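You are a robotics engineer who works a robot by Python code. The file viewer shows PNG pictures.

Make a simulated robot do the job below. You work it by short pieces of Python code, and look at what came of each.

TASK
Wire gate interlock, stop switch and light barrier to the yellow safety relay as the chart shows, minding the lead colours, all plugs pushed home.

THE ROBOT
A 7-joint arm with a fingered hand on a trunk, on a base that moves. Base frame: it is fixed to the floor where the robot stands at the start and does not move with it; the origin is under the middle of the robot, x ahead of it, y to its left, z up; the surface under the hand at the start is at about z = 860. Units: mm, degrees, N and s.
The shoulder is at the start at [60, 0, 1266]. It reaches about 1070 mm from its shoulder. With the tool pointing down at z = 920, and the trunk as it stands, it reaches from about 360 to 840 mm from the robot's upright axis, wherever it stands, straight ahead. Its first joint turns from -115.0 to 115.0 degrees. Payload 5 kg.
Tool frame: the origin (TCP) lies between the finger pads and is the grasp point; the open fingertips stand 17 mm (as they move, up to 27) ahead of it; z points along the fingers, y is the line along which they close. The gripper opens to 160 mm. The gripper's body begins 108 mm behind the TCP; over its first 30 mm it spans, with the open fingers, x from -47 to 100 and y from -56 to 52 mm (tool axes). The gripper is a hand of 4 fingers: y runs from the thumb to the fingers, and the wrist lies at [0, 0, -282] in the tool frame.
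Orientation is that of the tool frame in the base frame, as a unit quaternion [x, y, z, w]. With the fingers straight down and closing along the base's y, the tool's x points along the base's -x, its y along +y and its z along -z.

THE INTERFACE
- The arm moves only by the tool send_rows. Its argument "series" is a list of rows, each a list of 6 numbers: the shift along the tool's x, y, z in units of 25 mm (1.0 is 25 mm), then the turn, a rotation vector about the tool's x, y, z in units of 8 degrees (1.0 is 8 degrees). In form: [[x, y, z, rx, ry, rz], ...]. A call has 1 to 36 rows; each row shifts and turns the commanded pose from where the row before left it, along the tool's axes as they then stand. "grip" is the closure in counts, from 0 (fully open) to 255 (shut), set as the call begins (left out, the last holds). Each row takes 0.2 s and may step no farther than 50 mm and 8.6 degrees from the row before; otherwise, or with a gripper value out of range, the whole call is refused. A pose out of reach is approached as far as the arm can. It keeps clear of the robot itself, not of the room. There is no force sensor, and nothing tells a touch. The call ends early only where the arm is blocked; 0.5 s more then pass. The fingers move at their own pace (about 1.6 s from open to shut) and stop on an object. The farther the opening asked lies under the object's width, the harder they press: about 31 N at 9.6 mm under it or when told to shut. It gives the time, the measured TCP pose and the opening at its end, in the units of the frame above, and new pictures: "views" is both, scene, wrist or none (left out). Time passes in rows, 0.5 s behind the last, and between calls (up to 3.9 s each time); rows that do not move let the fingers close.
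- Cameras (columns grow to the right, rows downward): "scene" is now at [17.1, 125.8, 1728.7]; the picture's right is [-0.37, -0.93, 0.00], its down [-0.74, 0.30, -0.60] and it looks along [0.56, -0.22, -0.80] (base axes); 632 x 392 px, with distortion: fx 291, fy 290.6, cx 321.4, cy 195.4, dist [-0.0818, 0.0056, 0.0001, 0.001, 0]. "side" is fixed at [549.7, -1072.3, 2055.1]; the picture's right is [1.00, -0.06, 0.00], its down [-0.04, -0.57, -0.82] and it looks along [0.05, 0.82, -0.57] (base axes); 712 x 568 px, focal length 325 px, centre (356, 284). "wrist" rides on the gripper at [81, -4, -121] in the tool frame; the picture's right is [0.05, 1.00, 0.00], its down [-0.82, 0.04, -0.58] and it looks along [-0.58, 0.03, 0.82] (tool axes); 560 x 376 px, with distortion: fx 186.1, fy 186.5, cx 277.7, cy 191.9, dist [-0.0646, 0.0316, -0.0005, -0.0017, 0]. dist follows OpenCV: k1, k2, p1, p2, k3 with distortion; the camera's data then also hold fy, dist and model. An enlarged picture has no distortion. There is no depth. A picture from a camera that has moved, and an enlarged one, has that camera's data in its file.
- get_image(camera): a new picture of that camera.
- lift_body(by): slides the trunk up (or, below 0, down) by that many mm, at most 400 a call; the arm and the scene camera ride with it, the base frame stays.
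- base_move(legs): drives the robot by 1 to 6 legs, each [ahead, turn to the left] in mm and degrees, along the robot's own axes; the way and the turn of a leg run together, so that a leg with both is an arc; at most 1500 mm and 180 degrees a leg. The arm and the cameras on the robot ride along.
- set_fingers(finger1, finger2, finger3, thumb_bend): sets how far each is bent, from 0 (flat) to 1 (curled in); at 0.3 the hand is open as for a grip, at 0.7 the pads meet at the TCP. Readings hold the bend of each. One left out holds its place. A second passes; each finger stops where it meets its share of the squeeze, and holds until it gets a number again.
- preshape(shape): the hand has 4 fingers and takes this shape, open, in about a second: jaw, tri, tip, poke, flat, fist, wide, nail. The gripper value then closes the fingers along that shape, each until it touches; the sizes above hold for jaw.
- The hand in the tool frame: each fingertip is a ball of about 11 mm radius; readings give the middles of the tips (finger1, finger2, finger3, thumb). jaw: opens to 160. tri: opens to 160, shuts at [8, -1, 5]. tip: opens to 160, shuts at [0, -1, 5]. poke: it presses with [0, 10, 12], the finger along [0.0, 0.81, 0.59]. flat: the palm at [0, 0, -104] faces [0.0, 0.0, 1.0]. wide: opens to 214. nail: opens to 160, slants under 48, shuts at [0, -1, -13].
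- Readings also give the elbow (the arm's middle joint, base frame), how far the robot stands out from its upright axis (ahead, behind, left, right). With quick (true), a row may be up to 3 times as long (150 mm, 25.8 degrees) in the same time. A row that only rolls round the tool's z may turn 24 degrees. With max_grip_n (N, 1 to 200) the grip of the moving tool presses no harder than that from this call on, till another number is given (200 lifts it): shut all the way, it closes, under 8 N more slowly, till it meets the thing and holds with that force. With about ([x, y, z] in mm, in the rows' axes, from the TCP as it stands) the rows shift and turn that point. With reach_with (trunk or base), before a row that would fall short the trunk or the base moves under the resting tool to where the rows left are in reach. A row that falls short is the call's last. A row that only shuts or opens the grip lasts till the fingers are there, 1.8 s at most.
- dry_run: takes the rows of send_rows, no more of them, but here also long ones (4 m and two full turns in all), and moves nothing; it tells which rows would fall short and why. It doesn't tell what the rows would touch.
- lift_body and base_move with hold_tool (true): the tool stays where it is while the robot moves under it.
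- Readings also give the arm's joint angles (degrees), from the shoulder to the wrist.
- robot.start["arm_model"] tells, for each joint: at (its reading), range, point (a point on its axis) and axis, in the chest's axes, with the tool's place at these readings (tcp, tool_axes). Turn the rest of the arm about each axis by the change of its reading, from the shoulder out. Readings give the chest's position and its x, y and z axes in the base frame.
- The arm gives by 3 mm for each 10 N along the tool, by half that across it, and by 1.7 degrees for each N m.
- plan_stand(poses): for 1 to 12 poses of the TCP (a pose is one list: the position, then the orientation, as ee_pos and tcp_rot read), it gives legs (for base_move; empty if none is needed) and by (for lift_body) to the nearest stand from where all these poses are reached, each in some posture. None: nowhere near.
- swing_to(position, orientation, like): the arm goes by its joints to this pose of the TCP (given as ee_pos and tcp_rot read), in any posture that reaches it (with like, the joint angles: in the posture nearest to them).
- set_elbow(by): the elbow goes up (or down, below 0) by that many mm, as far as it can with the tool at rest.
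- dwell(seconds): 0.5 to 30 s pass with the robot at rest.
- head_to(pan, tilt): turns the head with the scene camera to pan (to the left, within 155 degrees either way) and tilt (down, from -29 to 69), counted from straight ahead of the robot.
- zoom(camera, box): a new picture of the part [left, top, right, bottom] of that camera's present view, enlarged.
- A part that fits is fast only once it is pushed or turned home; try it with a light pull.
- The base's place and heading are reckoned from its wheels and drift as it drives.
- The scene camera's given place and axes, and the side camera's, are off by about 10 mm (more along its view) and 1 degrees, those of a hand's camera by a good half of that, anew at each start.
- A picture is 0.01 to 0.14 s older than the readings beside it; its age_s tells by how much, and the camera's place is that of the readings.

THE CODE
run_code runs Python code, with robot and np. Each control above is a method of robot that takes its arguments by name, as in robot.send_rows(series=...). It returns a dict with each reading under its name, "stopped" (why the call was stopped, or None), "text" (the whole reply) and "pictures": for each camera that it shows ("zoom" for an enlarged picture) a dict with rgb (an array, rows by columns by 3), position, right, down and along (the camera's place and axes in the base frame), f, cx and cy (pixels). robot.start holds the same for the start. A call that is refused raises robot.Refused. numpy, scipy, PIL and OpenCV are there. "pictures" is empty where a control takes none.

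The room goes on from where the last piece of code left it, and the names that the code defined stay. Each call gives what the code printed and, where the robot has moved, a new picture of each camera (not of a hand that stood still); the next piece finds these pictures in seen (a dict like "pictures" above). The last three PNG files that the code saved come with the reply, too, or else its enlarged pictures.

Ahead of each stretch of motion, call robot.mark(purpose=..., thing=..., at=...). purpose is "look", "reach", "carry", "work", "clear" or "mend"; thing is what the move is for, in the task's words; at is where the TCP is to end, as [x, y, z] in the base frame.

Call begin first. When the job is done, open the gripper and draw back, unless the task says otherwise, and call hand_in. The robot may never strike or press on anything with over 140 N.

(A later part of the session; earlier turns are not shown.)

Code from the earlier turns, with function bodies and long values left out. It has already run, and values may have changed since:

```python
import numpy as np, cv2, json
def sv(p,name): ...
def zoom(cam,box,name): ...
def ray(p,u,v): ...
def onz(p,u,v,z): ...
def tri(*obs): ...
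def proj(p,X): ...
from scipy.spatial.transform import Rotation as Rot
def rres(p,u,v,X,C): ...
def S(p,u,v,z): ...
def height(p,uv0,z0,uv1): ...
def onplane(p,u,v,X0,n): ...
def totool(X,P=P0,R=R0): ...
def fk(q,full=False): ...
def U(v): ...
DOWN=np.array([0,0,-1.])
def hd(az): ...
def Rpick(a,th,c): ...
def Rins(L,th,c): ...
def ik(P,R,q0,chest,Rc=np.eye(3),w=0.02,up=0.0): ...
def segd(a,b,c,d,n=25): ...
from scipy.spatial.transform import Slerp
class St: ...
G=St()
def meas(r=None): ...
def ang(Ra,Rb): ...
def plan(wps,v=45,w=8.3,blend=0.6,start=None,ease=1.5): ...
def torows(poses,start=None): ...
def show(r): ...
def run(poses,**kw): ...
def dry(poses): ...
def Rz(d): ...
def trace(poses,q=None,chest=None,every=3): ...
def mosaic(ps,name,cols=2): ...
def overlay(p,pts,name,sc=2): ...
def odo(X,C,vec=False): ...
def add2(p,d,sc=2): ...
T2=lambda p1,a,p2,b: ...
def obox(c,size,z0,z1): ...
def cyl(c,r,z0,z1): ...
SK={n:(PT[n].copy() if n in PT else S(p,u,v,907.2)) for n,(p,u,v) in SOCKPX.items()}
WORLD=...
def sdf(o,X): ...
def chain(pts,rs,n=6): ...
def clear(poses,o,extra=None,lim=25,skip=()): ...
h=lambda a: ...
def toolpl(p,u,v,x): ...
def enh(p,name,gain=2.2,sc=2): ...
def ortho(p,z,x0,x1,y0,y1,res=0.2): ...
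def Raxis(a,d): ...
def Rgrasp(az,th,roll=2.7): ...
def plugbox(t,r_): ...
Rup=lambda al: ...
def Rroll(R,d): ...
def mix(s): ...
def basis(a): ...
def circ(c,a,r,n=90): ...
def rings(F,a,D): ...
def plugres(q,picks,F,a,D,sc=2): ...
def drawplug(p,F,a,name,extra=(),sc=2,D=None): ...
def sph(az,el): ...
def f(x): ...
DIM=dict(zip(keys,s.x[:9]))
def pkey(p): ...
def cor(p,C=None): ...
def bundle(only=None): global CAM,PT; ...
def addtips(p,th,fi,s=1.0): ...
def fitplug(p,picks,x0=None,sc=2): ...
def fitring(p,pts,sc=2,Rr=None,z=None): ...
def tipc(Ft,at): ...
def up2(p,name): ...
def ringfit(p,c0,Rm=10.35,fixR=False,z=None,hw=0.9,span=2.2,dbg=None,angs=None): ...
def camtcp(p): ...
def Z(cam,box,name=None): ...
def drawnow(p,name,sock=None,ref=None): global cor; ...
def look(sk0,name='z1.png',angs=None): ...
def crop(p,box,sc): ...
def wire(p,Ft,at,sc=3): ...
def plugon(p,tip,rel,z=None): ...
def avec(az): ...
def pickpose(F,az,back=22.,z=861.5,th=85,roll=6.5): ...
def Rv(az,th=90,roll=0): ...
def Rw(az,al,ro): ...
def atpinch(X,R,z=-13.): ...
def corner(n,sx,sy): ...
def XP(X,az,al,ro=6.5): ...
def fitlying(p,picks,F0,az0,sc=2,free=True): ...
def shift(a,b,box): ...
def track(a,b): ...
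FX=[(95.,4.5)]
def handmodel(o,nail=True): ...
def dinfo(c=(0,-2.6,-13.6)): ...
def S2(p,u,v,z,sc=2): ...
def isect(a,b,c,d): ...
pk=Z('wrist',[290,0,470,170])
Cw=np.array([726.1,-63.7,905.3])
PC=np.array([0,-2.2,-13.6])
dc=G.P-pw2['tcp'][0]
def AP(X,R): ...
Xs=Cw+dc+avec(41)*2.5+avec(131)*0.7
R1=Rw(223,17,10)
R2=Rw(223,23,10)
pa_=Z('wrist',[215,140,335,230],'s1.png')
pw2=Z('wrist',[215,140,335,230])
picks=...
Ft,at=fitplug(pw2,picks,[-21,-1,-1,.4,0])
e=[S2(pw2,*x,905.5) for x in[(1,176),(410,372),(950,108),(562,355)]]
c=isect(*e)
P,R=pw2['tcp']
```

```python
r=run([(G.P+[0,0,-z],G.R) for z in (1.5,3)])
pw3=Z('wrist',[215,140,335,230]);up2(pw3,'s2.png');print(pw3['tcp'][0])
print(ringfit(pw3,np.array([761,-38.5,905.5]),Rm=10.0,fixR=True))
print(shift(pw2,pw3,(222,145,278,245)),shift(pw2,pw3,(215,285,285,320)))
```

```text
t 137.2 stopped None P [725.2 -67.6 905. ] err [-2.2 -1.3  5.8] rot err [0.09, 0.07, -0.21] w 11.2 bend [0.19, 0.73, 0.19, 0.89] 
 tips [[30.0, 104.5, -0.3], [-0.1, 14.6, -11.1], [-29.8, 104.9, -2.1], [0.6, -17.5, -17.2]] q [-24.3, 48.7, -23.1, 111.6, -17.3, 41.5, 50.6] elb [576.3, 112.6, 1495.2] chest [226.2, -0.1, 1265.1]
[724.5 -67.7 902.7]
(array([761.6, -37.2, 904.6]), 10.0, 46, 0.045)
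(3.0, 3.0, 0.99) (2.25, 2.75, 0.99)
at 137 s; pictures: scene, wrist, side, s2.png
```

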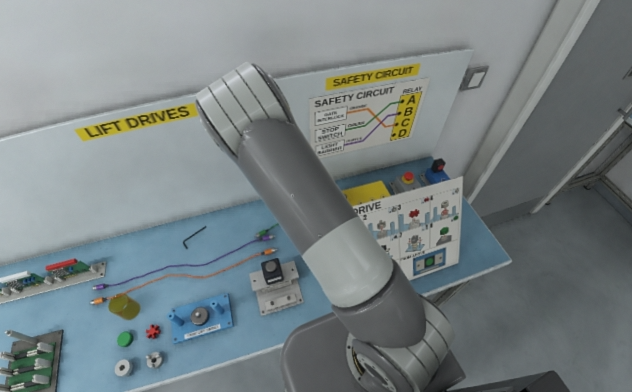

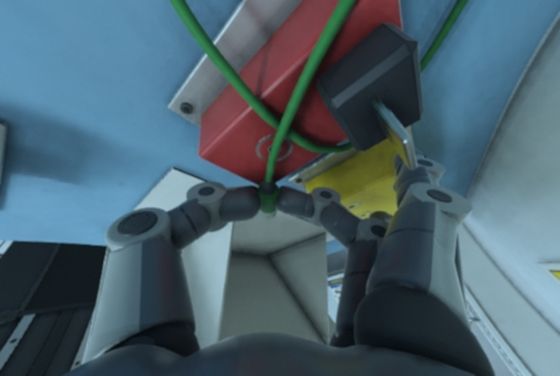

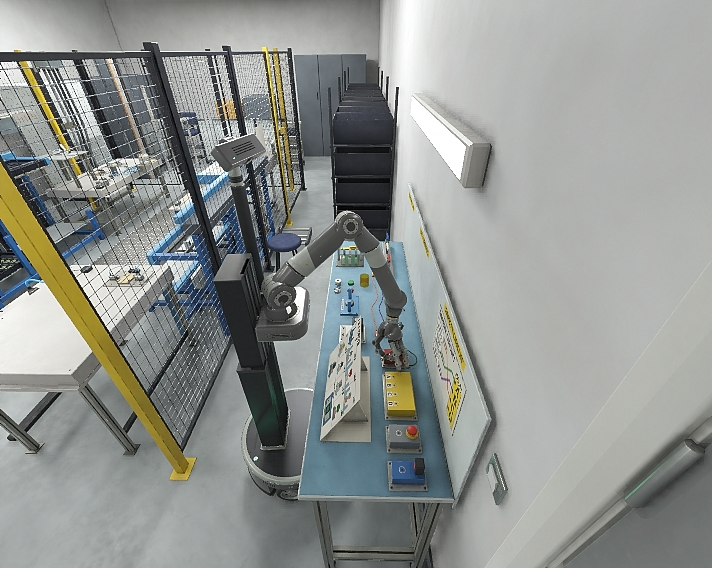

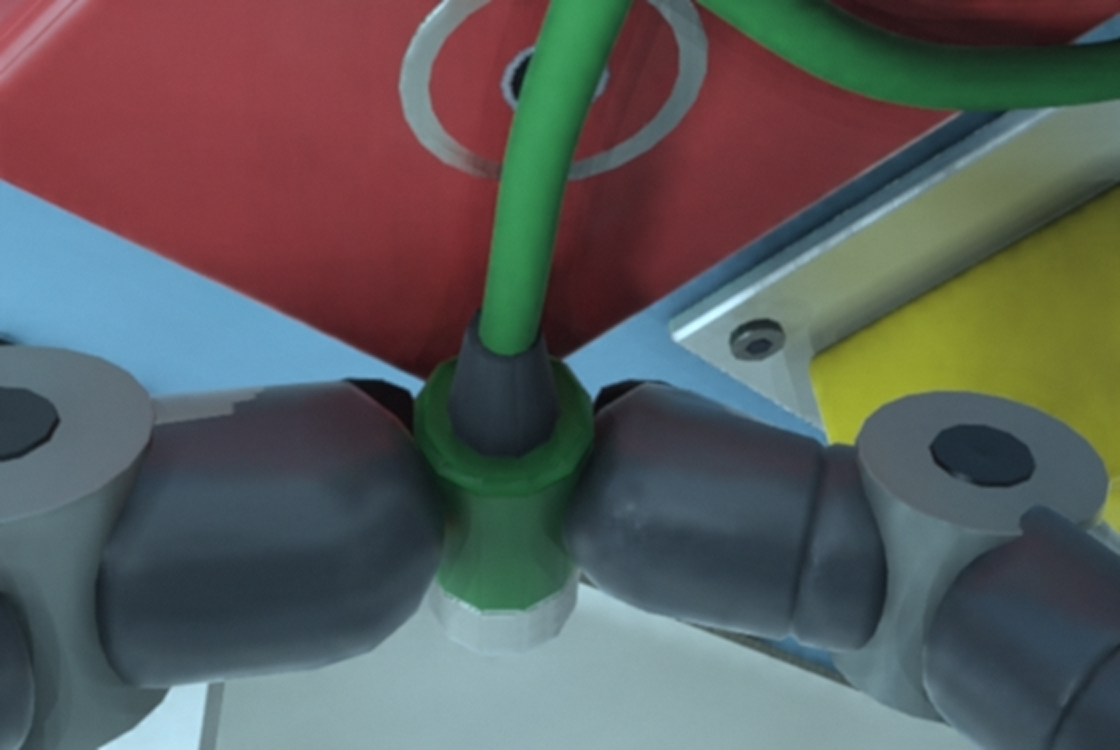

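```python
r=run([(G.P+[0,0,1.5],G.R)]*6)
pw4=Z('wrist',[215,140,335,230]);up2(pw4,'s2.png');print(pw4['tcp'][0])
print(ringfit(pw4,np.array([761,-38.5,905.5]),Rm=10.0,fixR=True))
print(shift(pw2,pw4,(222,145,278,245)),shift(pw2,pw4,(215,285,285,320)))
```

```text
t 138.5 stopped None P [725.6 -67.6 905.5] err [-1.8 -1.3  4.8] rot err [0.25, 0.02, -0.11] w 11.2 bend [0.19, 0.73, 0.19, 0.88] 
 tips [[29.9, 105.6, -1.1], [-0.2, 14.9, -11.5], [-29.8, 104.9, -2.1], [0.1, -18.3, -16.1]] q [-24.2, 48.6, -23.1, 111.6, -17.4, 41.7, 50.5] elb [577.7, 112.8, 1491.4] chest [226.4, -0.0, 1265.0]
[724.9 -67.7 903.1]
(array([761.7, -37.2, 904.6]), 10.0, 47, 0.038)
(0.5, 1.5, 0.99) (0.75, 1.25, 1.0)
at 139 s; pictures: scene, wrist, side, s2.png
```

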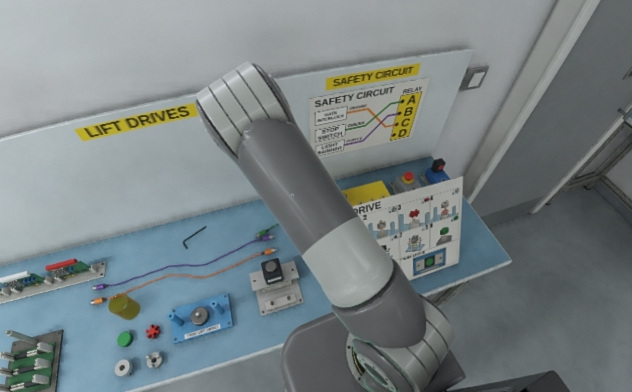

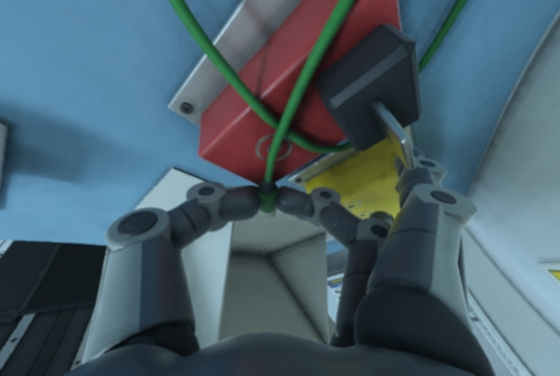

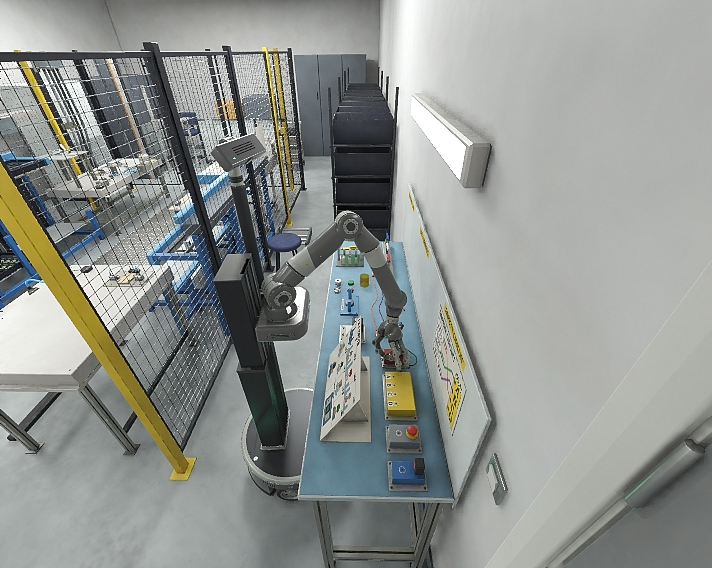

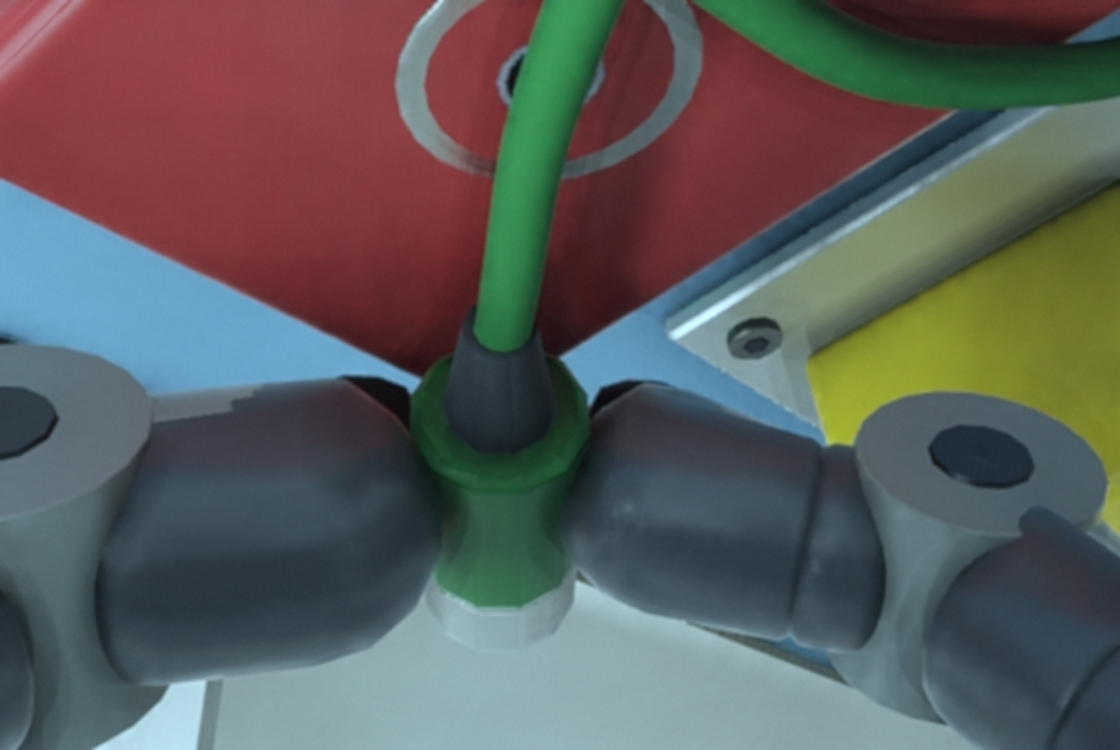

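```python
def Rfor(L,at):
    th=np.degrees(np.arccos(at[2]));R=Rins(L,th,-1);v=R@at;ax=np.cross(v,DOWN);return Rot.from_rotvec(ax/np.linalg.norm(ax)*np.arcsin(np.linalg.norm(ax))).as_matrix()@R if np.linalg.norm(ax)>1e-9 else R
def tippose(X,R): return (np.array(X,float)-R@(Ft+at*DIM['Lp']),R)   # pin's end at X
Ri=Rfor(hd(-84),at);A_=np.array([751.5,-173,906.3]);FX[0]=(94,4.8)
for a in(-78,-84,-90):
    R=Rfor(hd(a),at);print(a,end=' ');clear([tippose(A_-[0,0,10],R)],14,lim=25)
sl=Slerp([0,1],Rot.from_matrix([G.R,Ri]));print(ang(G.R,Ri))
W8=[(G.P+[0,0,30.],G.R),AP([738,-80,1010],sl(.25).as_matrix()),AP([752,-130,1095],sl(.65).as_matrix()),AP([752,-172,1030],sl(.97).as_matrix()),tippose(A_+[0,0,12],Ri)]
p7=plan(W8,v=35,w=8.3,blend=0.8,ease=2);print(len(p7));clear(p7,14,lim=25);q=trace(p7,every=3);dry(p7)
```

```text
-78 [(('f3', 'relay'), (0.9, 0)), (('block', 'relay'), (9.2, 0)), (('thumb', 'relay'), (12.8, 0)), (('f2', 'relay'), (13.1, 0)), (('palm', 'relay'), (20.8, 0)), (('f3', 'table'), (23.0, 0))]
-84 [(('f3', 'relay'), (-1.7, 0)), (('block', 'relay'), (9.2, 0)), (('thumb', 'relay'), (12.8, 0)), (('f2', 'relay'), (13.1, 0)), (('palm', 'relay'), (20.8, 0)), (('f3', 'table'), (23.0, 0))]
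-90 [(('f3', 'relay'), (-4.3, 0)), (('block', 'relay'), (9.2, 0)), (('thumb', 'relay'), (12.8, 0)), (('f2', 'relay'), (13.1, 0)), (('palm', 'relay'), (20.8, 0)), (('f3', 'table'), (23.0, 0))]
103.57685198295682
17
[(('thumb', 'redbox'), (2.0, 0)), (('f2', 'redbox'), (6.5, 0)), (('f3', 'relay'), (11.6, 16)), (('f1', 'key'), (11.8, 0)), (('f1', 'relay'), (18.7, 0)), (('f1', 'keyblock'), (21.4, 0))]
0 [728. -66. 909.] [-24.  48. -23. 112. -18.  42.  50.] e0.0 elb [ 576.  114. 1498.] card 149
3 [737. -78. 980.] [-16.  33. -25. 119.   2.  39.  14.] e0.0 elb [ 524.   51. 1569.] card 128
6 [ 746.  -99. 1034.] [ -4.  29. -28. 116.  23.  55. -36.] e0.0 elb [ 505.   -5. 1587.] card 130
9 [ 754. -123. 1073.] [  8.  36. -30. 106.  25.  87. -73.] e0.0 elb [ 536.  -56. 1558.] card 141
12 [ 754. -150. 1039.] [  20.   55.  -27.   90.   17.  117. -106.] e0.0 elb [ 595. -134. 1461.] card 151
15 [ 752. -165.  955.] [  27.   72.  -23.   75.   12.  129. -120.] e0.0 elb [ 618. -185. 1350.] card 136
16 [ 751. -165.  946.] [  27.   73.  -23.   74.   12.  129. -121.] e0.0 elb [ 618. -187. 1342.] card 133
17 every row is in reach
fingertips at the last pose, as now bent (base frame): [[855.0, -150.0, 974.0], [766.0, -177.0, 951.0], [856.0, -175.0, 919.0], [733.0, -182.0, 953.0]]
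at 139 s; pictures: scene, wrist, side
```

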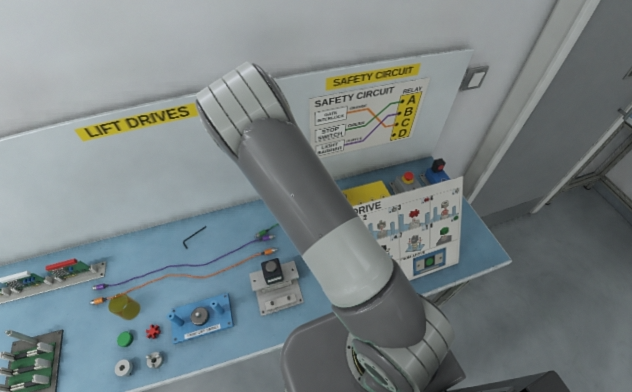

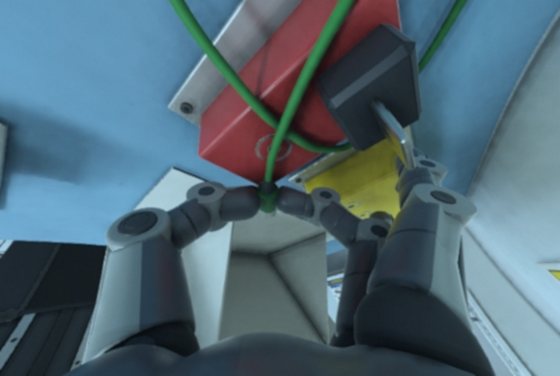

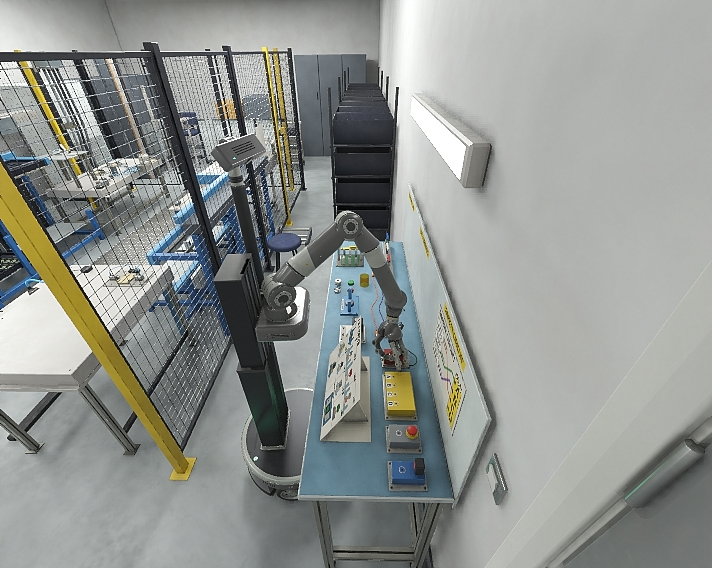

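```python
Ri=Rfor(hd(-74),at);clear([tippose(A_-[0,0,10],Ri)],14,lim=25)
sl=Slerp([0,1],Rot.from_matrix([G.R,Ri]))
W8=[(G.P+[0,0,32.],G.R),AP([738,-80,1010],sl(.22).as_matrix()),AP([752,-130,1100],sl(.62).as_matrix()),AP([752,-172,1030],sl(.97).as_matrix()),tippose(A_+[0,0,12],Ri)]
p7=plan(W8,v=33,w=8.3,blend=0.8,ease=2)
robot.mark(purpose='carry',thing='green plug to relay socket A',at=[float(a) for a in tippose(A_-[0,0,9.4],Ri)[0]])
r=run([(G.P+[0,0,1.],G.R)]+p7,grip=255,max_grip_n=22)
pw2=Z('wrist',[215,150,335,240]);up2(pw2,'s1.png');print(pw2['tcp'][0])
pd=Z('side',[360,305,450,385],'s2.png')
```

```text
[(('f3', 'relay'), (2.5, 0)), (('block', 'relay'), (9.2, 0)), (('thumb', 'relay'), (12.8, 0)), (('f2', 'relay'), (13.1, 0)), (('palm', 'relay'), (20.8, 0)), (('f3', 'table'), (23.0, 0))]
t 142.9 stopped None P [ 748.7 -164.5  945.3] err [-1.3  0.9 -0.9] rot err [-0.24, 0.11, -0.1] w 6.9 bend [0.27, 0.73, 0.26, 0.58] 
 tips [[29.9, 95.3, 4.2], [-1.1, 12.7, -11.1], [-30.0, 94.6, 4.2], [0.7, -17.8, -14.9]] q [50.1, 75.8, 20.3, 66.2, -18.8, 114.3, -93.5] elb [541.5, -283.4, 1325.8] chest [226.6, -1.0, 1265.5]
[ 747.8 -167.5  944.9]
at 143 s; pictures: scene, wrist, side, s1.png, s2.png
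```

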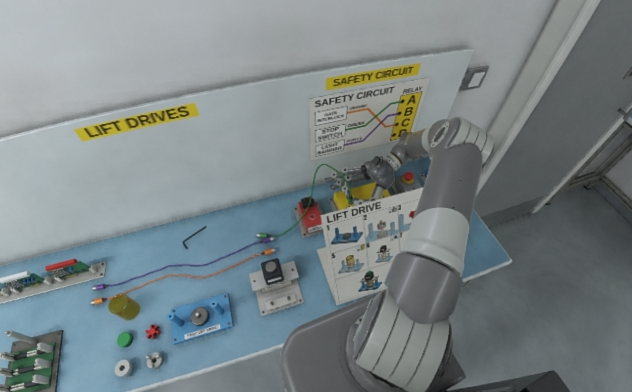

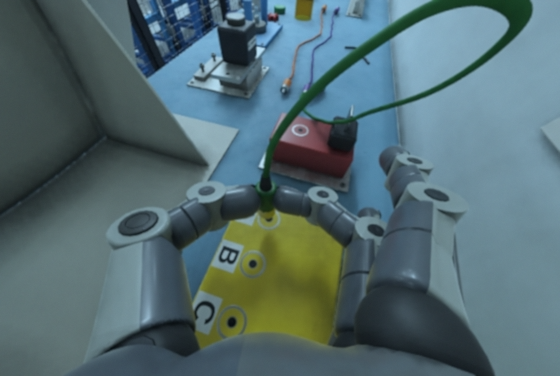

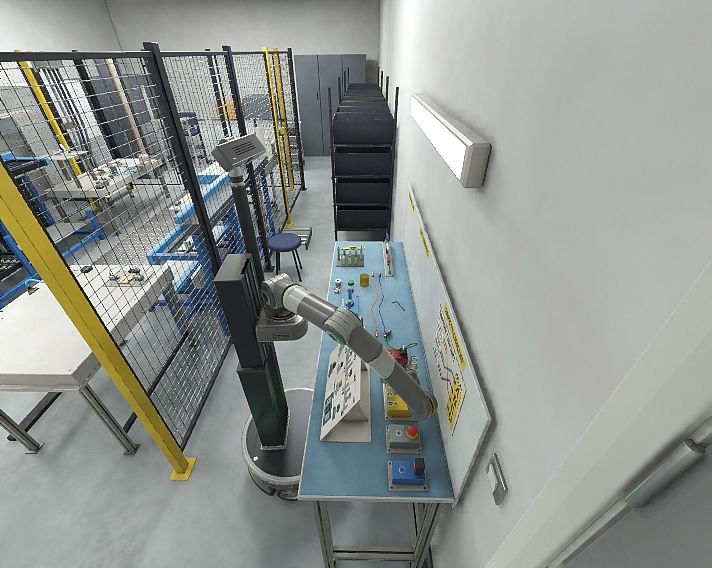

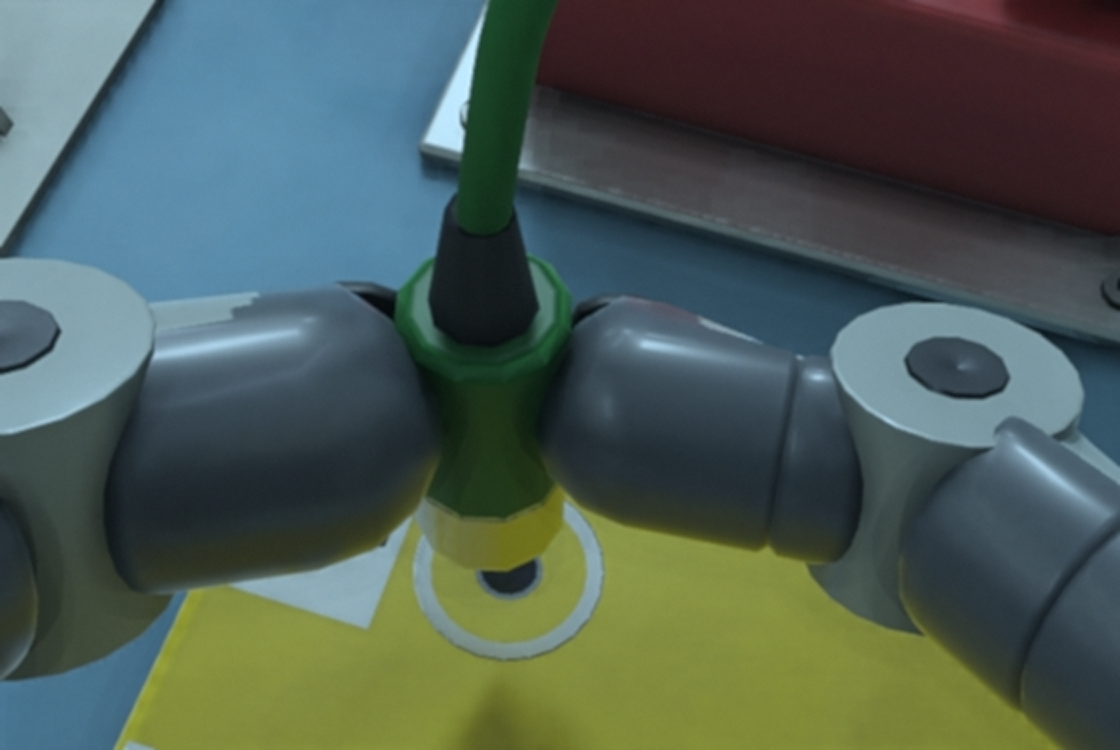

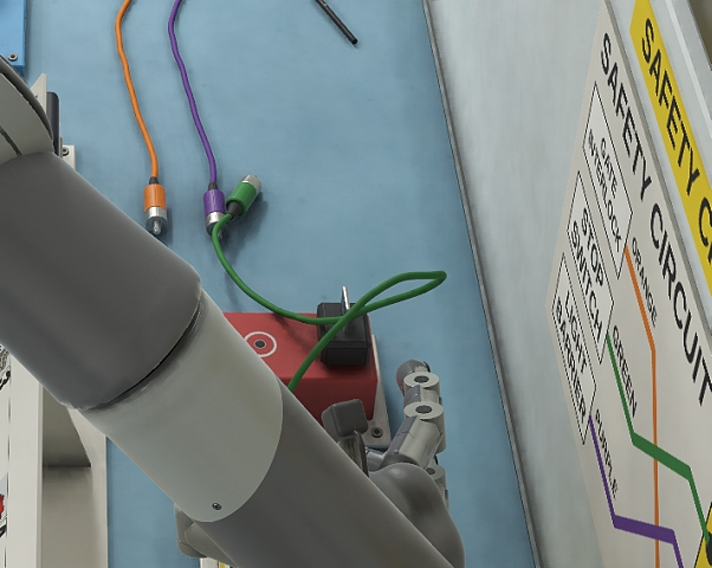

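```python
picks=dict(sil=[(395,320),(572,315),(418,505),(564,505)],junc=[(432,500),(455,515),(505,519),(535,506)],front=[(424,535),(445,557),(470,568),(505,569),(540,556),(558,530)],back=[(420,362),(455,381),(510,381),(548,362)],rel=[(485,235),(462,226),(508,226)],rel0=[(480,345),(440,328),(522,333)])
Ft,at=fitplug(pw2,picks,[-21,-1,-1,.4,0]);dinfo((0,-2.5,-13.))
P,R=pw2['tcp']
pw3=Z('wrist',[190,180,330,350]);
for k in 'BC':print(k,ringfit(pw3,SK[k]+[0,0,1],Rm=10.0,fixR=True))
cA,*i_=ringfit(pw2,A_,Rm=10.0,fixR=True);print('A',cA,i_)
print('pin centre - socket',P+R@tipc(Ft,at)-cA,'face - socket',P+R@Ft-cA,'axis',(R@at).round(3).tolist());drawnow(pw2,'s1.png',cA)
```

```text
F tool [-21.7  -0.8   0.9] axis [-0.947, 0.023, 0.321] theta 71.3 at x=0 [ 0.  -1.4 -6.5] rms 0.12
s -25.1 d [2.  1.1 5.8]
B (array([ 747.3, -218.4,  907.6]), 10.0, 89, 0.052)
C (array([ 744.2, -261.9,  907.4]), 10.0, 73, 0.051)
A [ 750.3 -174.9  907.3] [10.0, 61, 0.03]
pin centre - socket [-1.6 -1.2 10.7] face - socket [-1.8 -0.7 17.5] axis [0.035, -0.086, -0.996]
at 143 s; pictures: s1.png
```

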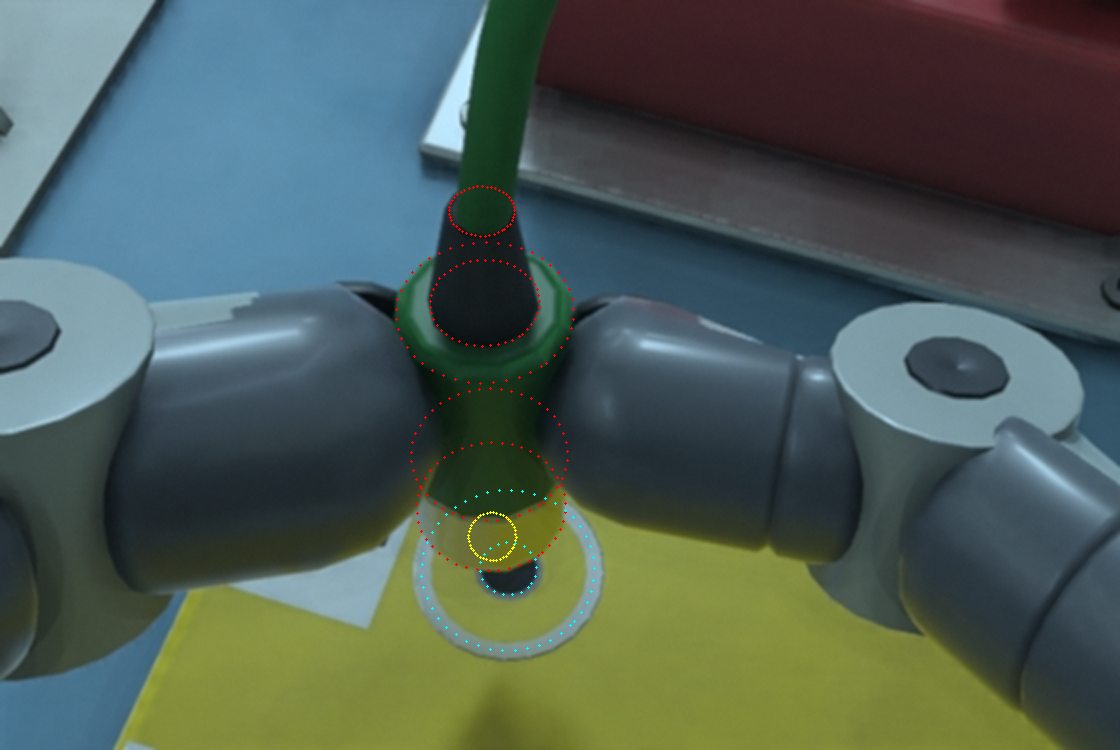

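```python
def corr(P,R,sock,h,axis=DOWN):
    """command pose that puts the pin's end h over the socket with the plug along axis; P,R as seen"""
    v=R@at;ax=np.cross(v,U(axis));n=np.linalg.norm(ax);Q=Rot.from_rotvec(ax/max(n,1e-9)*np.arcsin(n)).as_matrix()
    R2=Q@R;P2=sock+np.array([0,0,h+DIM['rp']])-R2@tipc(Ft,at)
    return G.P+(P2-P),Q@G.R
axw=DOWN+hd(-74)*0.045
Pq,Rq=corr(P,R,cA,1.5,axw);clear([(Pq-[0,0,11.5],Rq)],14,lim=20)
r=run(plan([(Pq,Rq)],v=3.5,w=1.6,blend=0,ease=0.5))
pw4=Z('wrist',[215,150,335,240]);up2(pw4,'s2.png')
print(shift(pw2,pw4,(215,100,270,195)),shift(pw2,pw4,(220,245,275,280)))
P,R=pw4['tcp'];cA,*i_=ringfit(pw4,cA,Rm=10.0,fixR=True);print('A',cA,i_)
print('pin centre - socket',P+R@tipc(Ft,at)-cA,'face - socket',P+R@Ft-cA,'axis',(R@at).round(3).tolist());drawnow(pw4,'s1.png',cA)
```

```text
[(('f3', 'relay'), (4.3, 0)), (('block', 'relay'), (6.8, 0)), (('f2', 'relay'), (16.6, 0)), (('thumb', 'relay'), (16.8, 0)), (('palm', 'relay'), (18.7, 0))]
t 144.0 stopped None P [ 749.9 -167.5  940.4] err [-2.3 -2.2  0.5] rot err [0.11, 0.15, -0.07] w 6.9 bend [0.27, 0.73, 0.26, 0.58] 
 tips [[29.9, 95.3, 4.2], [-1.1, 12.7, -11.1], [-30.0, 94.6, 4.2], [0.7, -17.8, -14.9]] q [50.1, 79.1, 20.6, 62.2, -21.4, 119.6, -95.4] elb [545.0, -288.3, 1300.0] chest [226.7, -1.0, 1265.5]
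(0.0, 0.25, 0.99) (0.25, -0.25, 0.99)
A [ 751.4 -173.9  906.3] [10.0, 49, 0.043]
pin centre - socket [-1.6 -1.4  5.7] face - socket [-1.7 -1.1 12.5] axis [0.013, -0.038, -0.999]
at 144 s; pictures: scene, wrist, side, s2.png, s1.png
```

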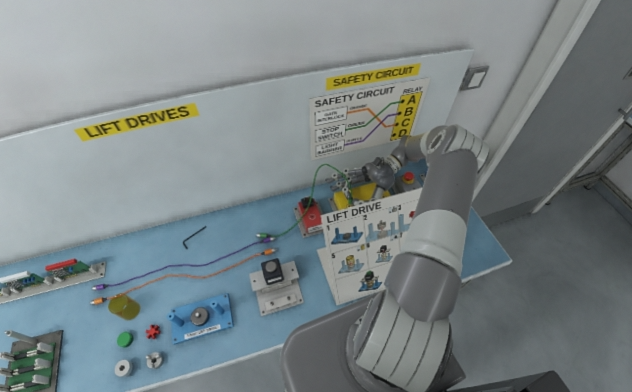

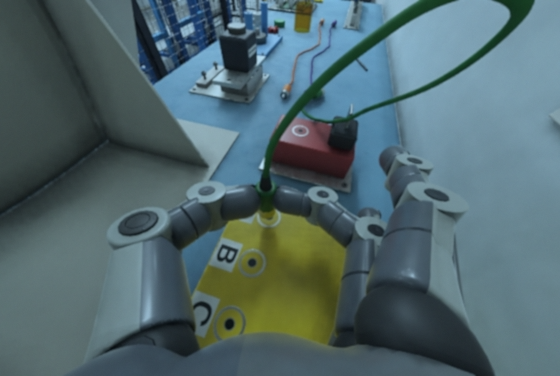

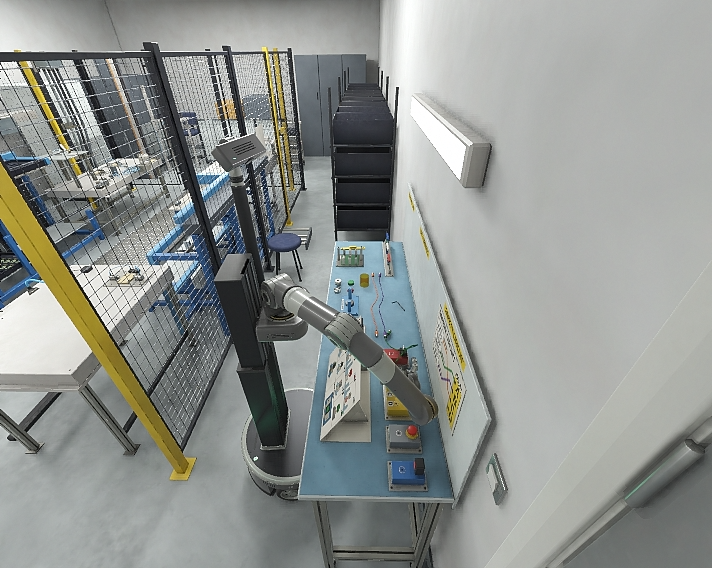

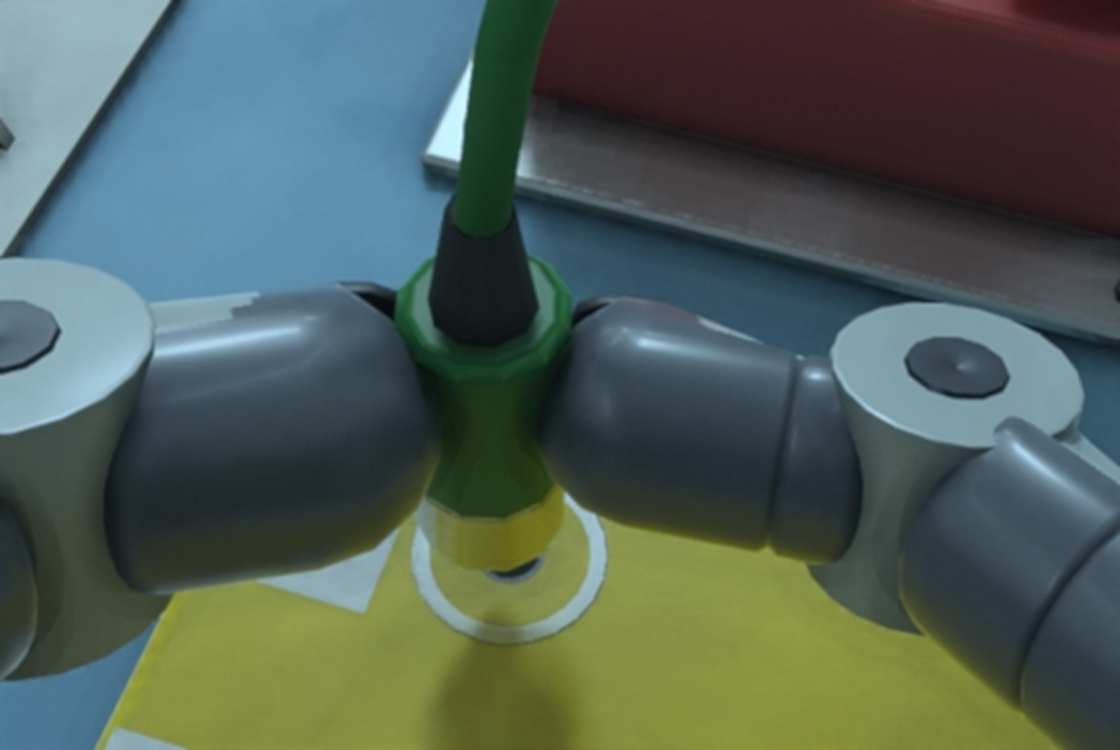

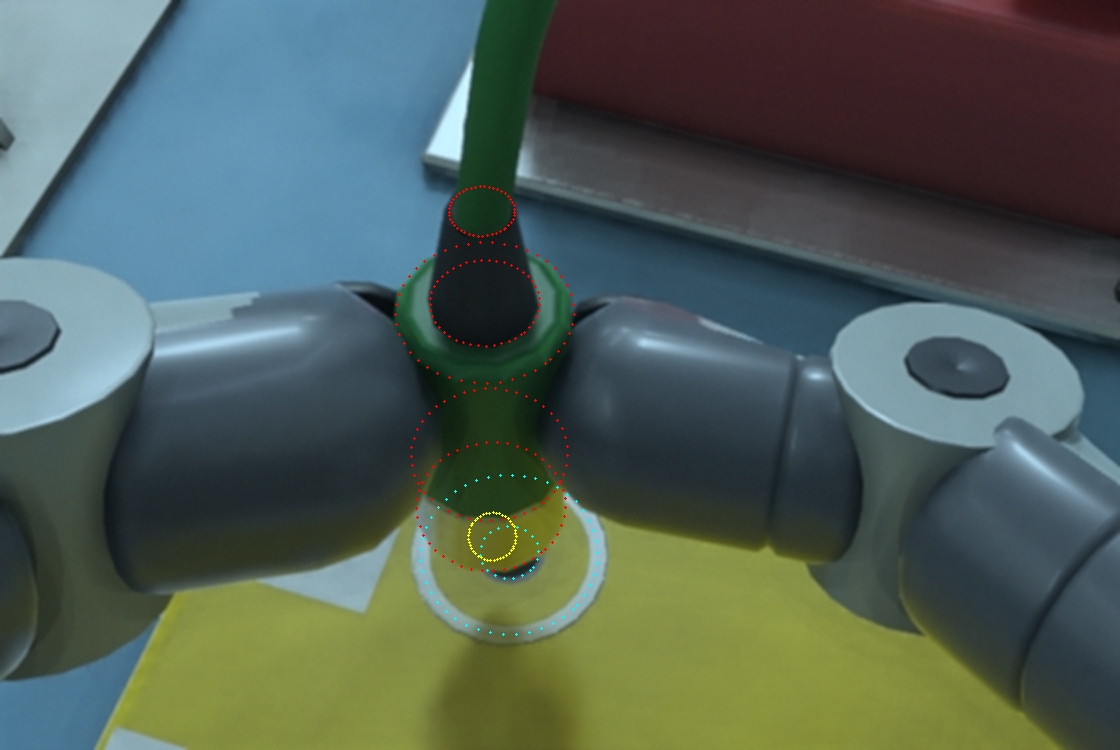

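```python
def eye(c0,ref,name='s1.png',fix=True):
    p=Z('wrist',[215,150,335,240]);P,R=p['tcp']
    c,*i_=ringfit(p,c0,Rm=10.0,fixR=True)
    off=P+R@tipc(Ft,at)-c
    print('plug shift px',shift(ref,p,(215,100,270,195)),shift(ref,p,(220,245,275,280)),'sock',c,i_,'pin centre off',off.round(2).tolist(),'face h %.1f'%((P+R@Ft-c)[2]))
    drawnow(p,name,c);return p,c,off
off=P+R@tipc(Ft,at)-cA
r=run([(G.P-np.r_[off[:2],0.5],G.R),(G.P-np.r_[off[:2],1.7],G.R)])
pw4,cA,off=eye(cA,pw2)
```

```text
t 144.8 stopped None P [ 752.3 -166.3  939.3] err [-1.5 -2.4  1.1] rot err [0.07, 0.1, -0.01] w 6.9 bend [0.27, 0.73, 0.26, 0.58] 
 tips [[29.9, 95.3, 4.2], [-1.1, 12.7, -11.1], [-30.0, 94.6, 4.2], [0.7, -17.8, -14.9]] q [49.8, 79.5, 20.7, 61.6, -21.3, 119.6, -95.2] elb [546.4, -285.9, 1300.5] chest [226.6, -1.0, 1265.5]
plug shift px (0.0, 0.0, 0.99) (0.0, -0.25, 0.99) sock [ 750.  -173.8  905.7] [10.0, 45, 0.048] pin centre off [1.09, -0.37, 4.55] face h 11.3
at 145 s; pictures: scene, wrist, side, s1.png
```

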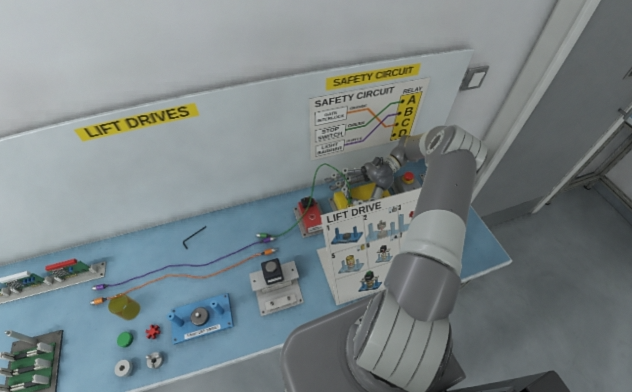

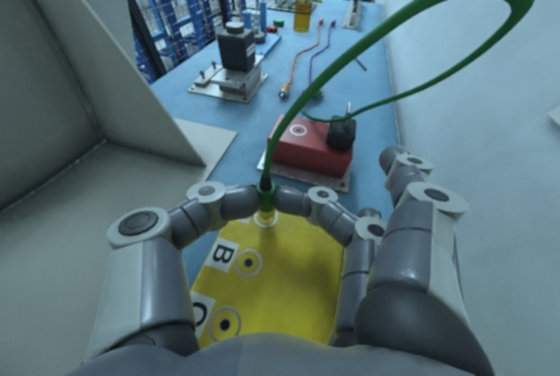

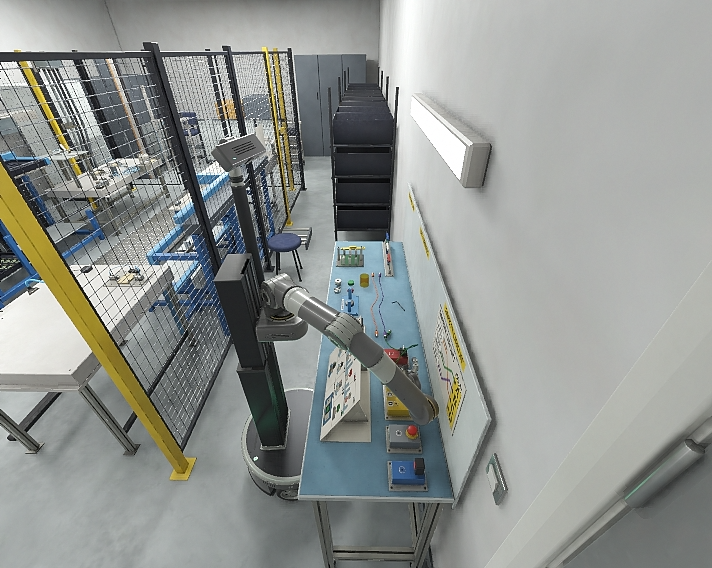

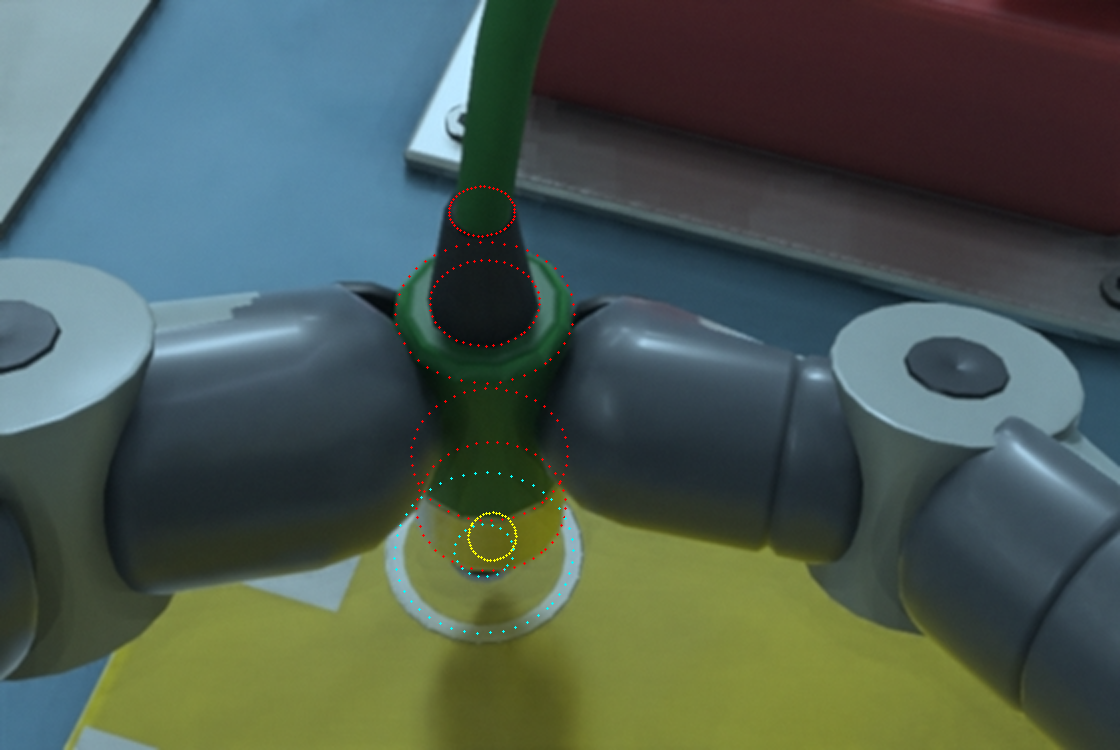

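```python
robot.mark(purpose='work',thing='green plug into relay socket A',at=[float(a) for a in G.P-[0,0,13]])
P0=G.P+np.array([-0.7,0.5,0])
r=run([(P0-[0,0,z],G.R) for z in (1.5,3.5,5.5,7.5)])
pw4,cA,off=eye(cA,pw2)
pw3=Z('wrist',[190,180,330,350]);P,R=pw3['tcp'];cB,*i_=ringfit(pw3,SK['B']+[0,0,1],Rm=10.0,fixR=True);print(cB,i_,'face-B',P+R@Ft-cB-[3.0,43.5,0])
ps=Z('scene',[325,170,370,205],'s2.png')
```

```text
t 145.8 stopped None P [ 751.9 -165.2  933.4] err [-1.2 -1.8  2.7] rot err [0.12, 0.02, -0.16] w 6.8 bend [0.27, 0.73, 0.26, 0.58] 
 tips [[29.9, 95.3, 4.2], [-1.1, 12.7, -11.1], [-30.0, 94.6, 4.2], [0.7, -17.8, -14.9]] q [49.8, 80.1, 20.6, 61.4, -21.2, 119.3, -95.3] elb [545.2, -287.3, 1295.4] chest [226.5, -0.8, 1265.6]
plug shift px (-0.5, 0.25, 0.99) (0.25, -1.75, 0.95) sock [ 750.7 -173.   904.7] [10.0, 53, 0.05] pin centre off [-0.25, 0.41, -0.79] face h 6.0
[ 747.8 -217.   906.7] [10.0, 87, 0.048] face-B [-0.4  1.2  4. ]
at 146 s; pictures: scene, wrist, side, s1.png, s2.png
```

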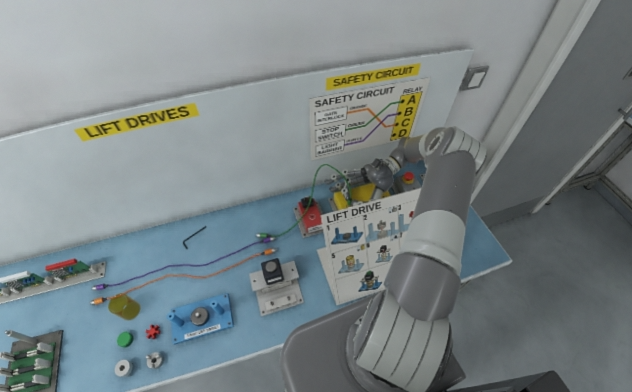

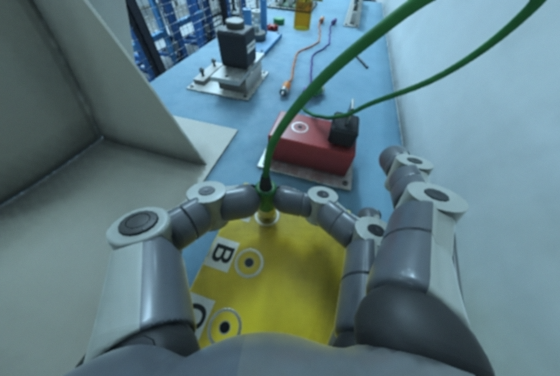

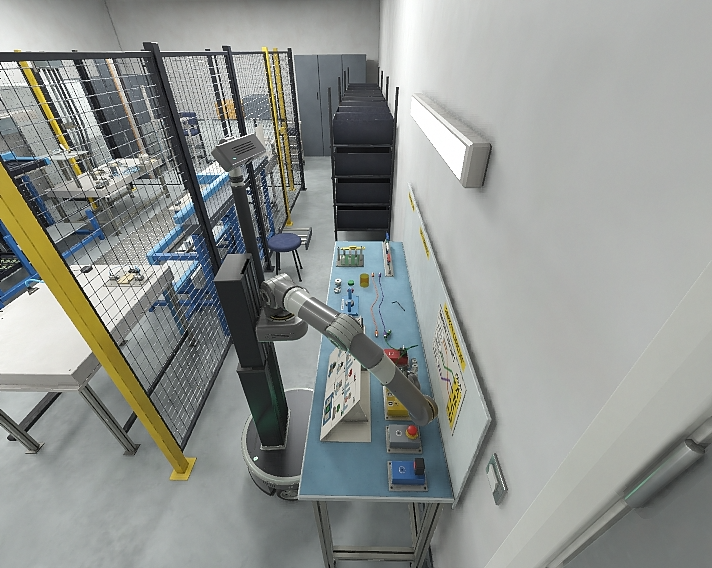

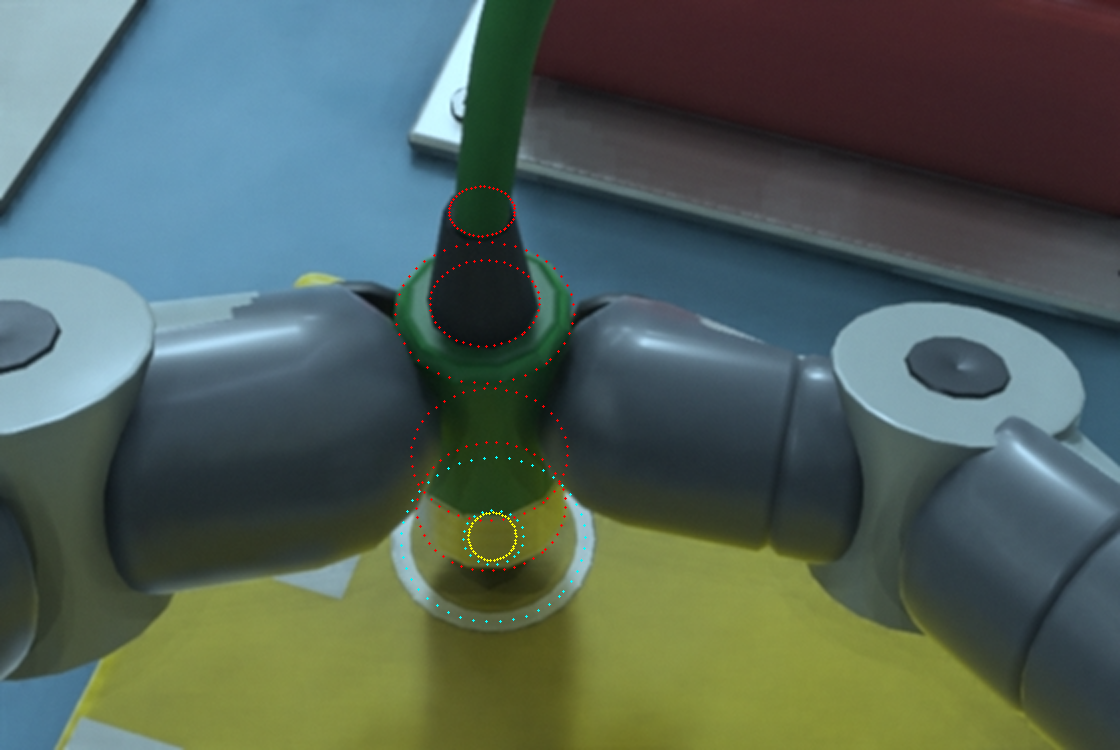

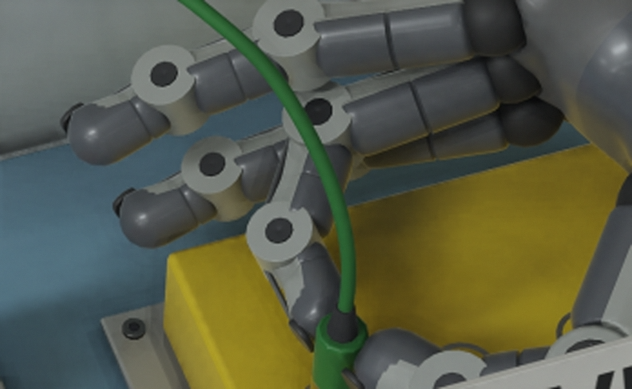

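```python
def faceh(nb,vec):
    p=Z('wrist',[190,180,330,350]);P,R=p['tcp'];c,*i_=ringfit(p,nb,Rm=10.0,fixR=True);v=P+R@Ft-c-vec;print('neighbour',c,i_,'face-socket',v);return v
r=run([(G.P-[0,0,z],G.R) for z in (1.5,3,4.5)],max_grip_n=30)
pw4,cA,off=eye(cA,pw2);faceh(cB,[3.0,43.5,0])
```

```text
t 146.7 stopped None P [ 750.4 -163.7  930.8] err [-2.7 -0.3  4.6] rot err [0.26, 0.04, -0.18] w 5.7 bend [0.26, 0.73, 0.27, 0.58] 
 tips [[29.8, 94.9, 5.3], [-1.1, 12.7, -11.1], [-29.7, 93.8, 4.2], [0.7, -17.8, -14.9]] q [49.7, 80.7, 20.6, 60.8, -21.2, 119.4, -95.3] elb [545.1, -287.0, 1291.8] chest [224.9, 0.5, 1266.2]
plug shift px (0.5, -2.0, 0.99) (-1.25, -3.25, 0.92) sock [ 751.  -172.7  905.7] [10.0, 48, 0.047] pin centre off [-0.14, 0.79, -4.18] face h 2.6
neighbour [ 748.  -216.7  907.6] [10.0, 90, 0.05] face-socket [-0.2  1.6  0.7]
at 147 s; pictures: scene, wrist, side, s1.png
```

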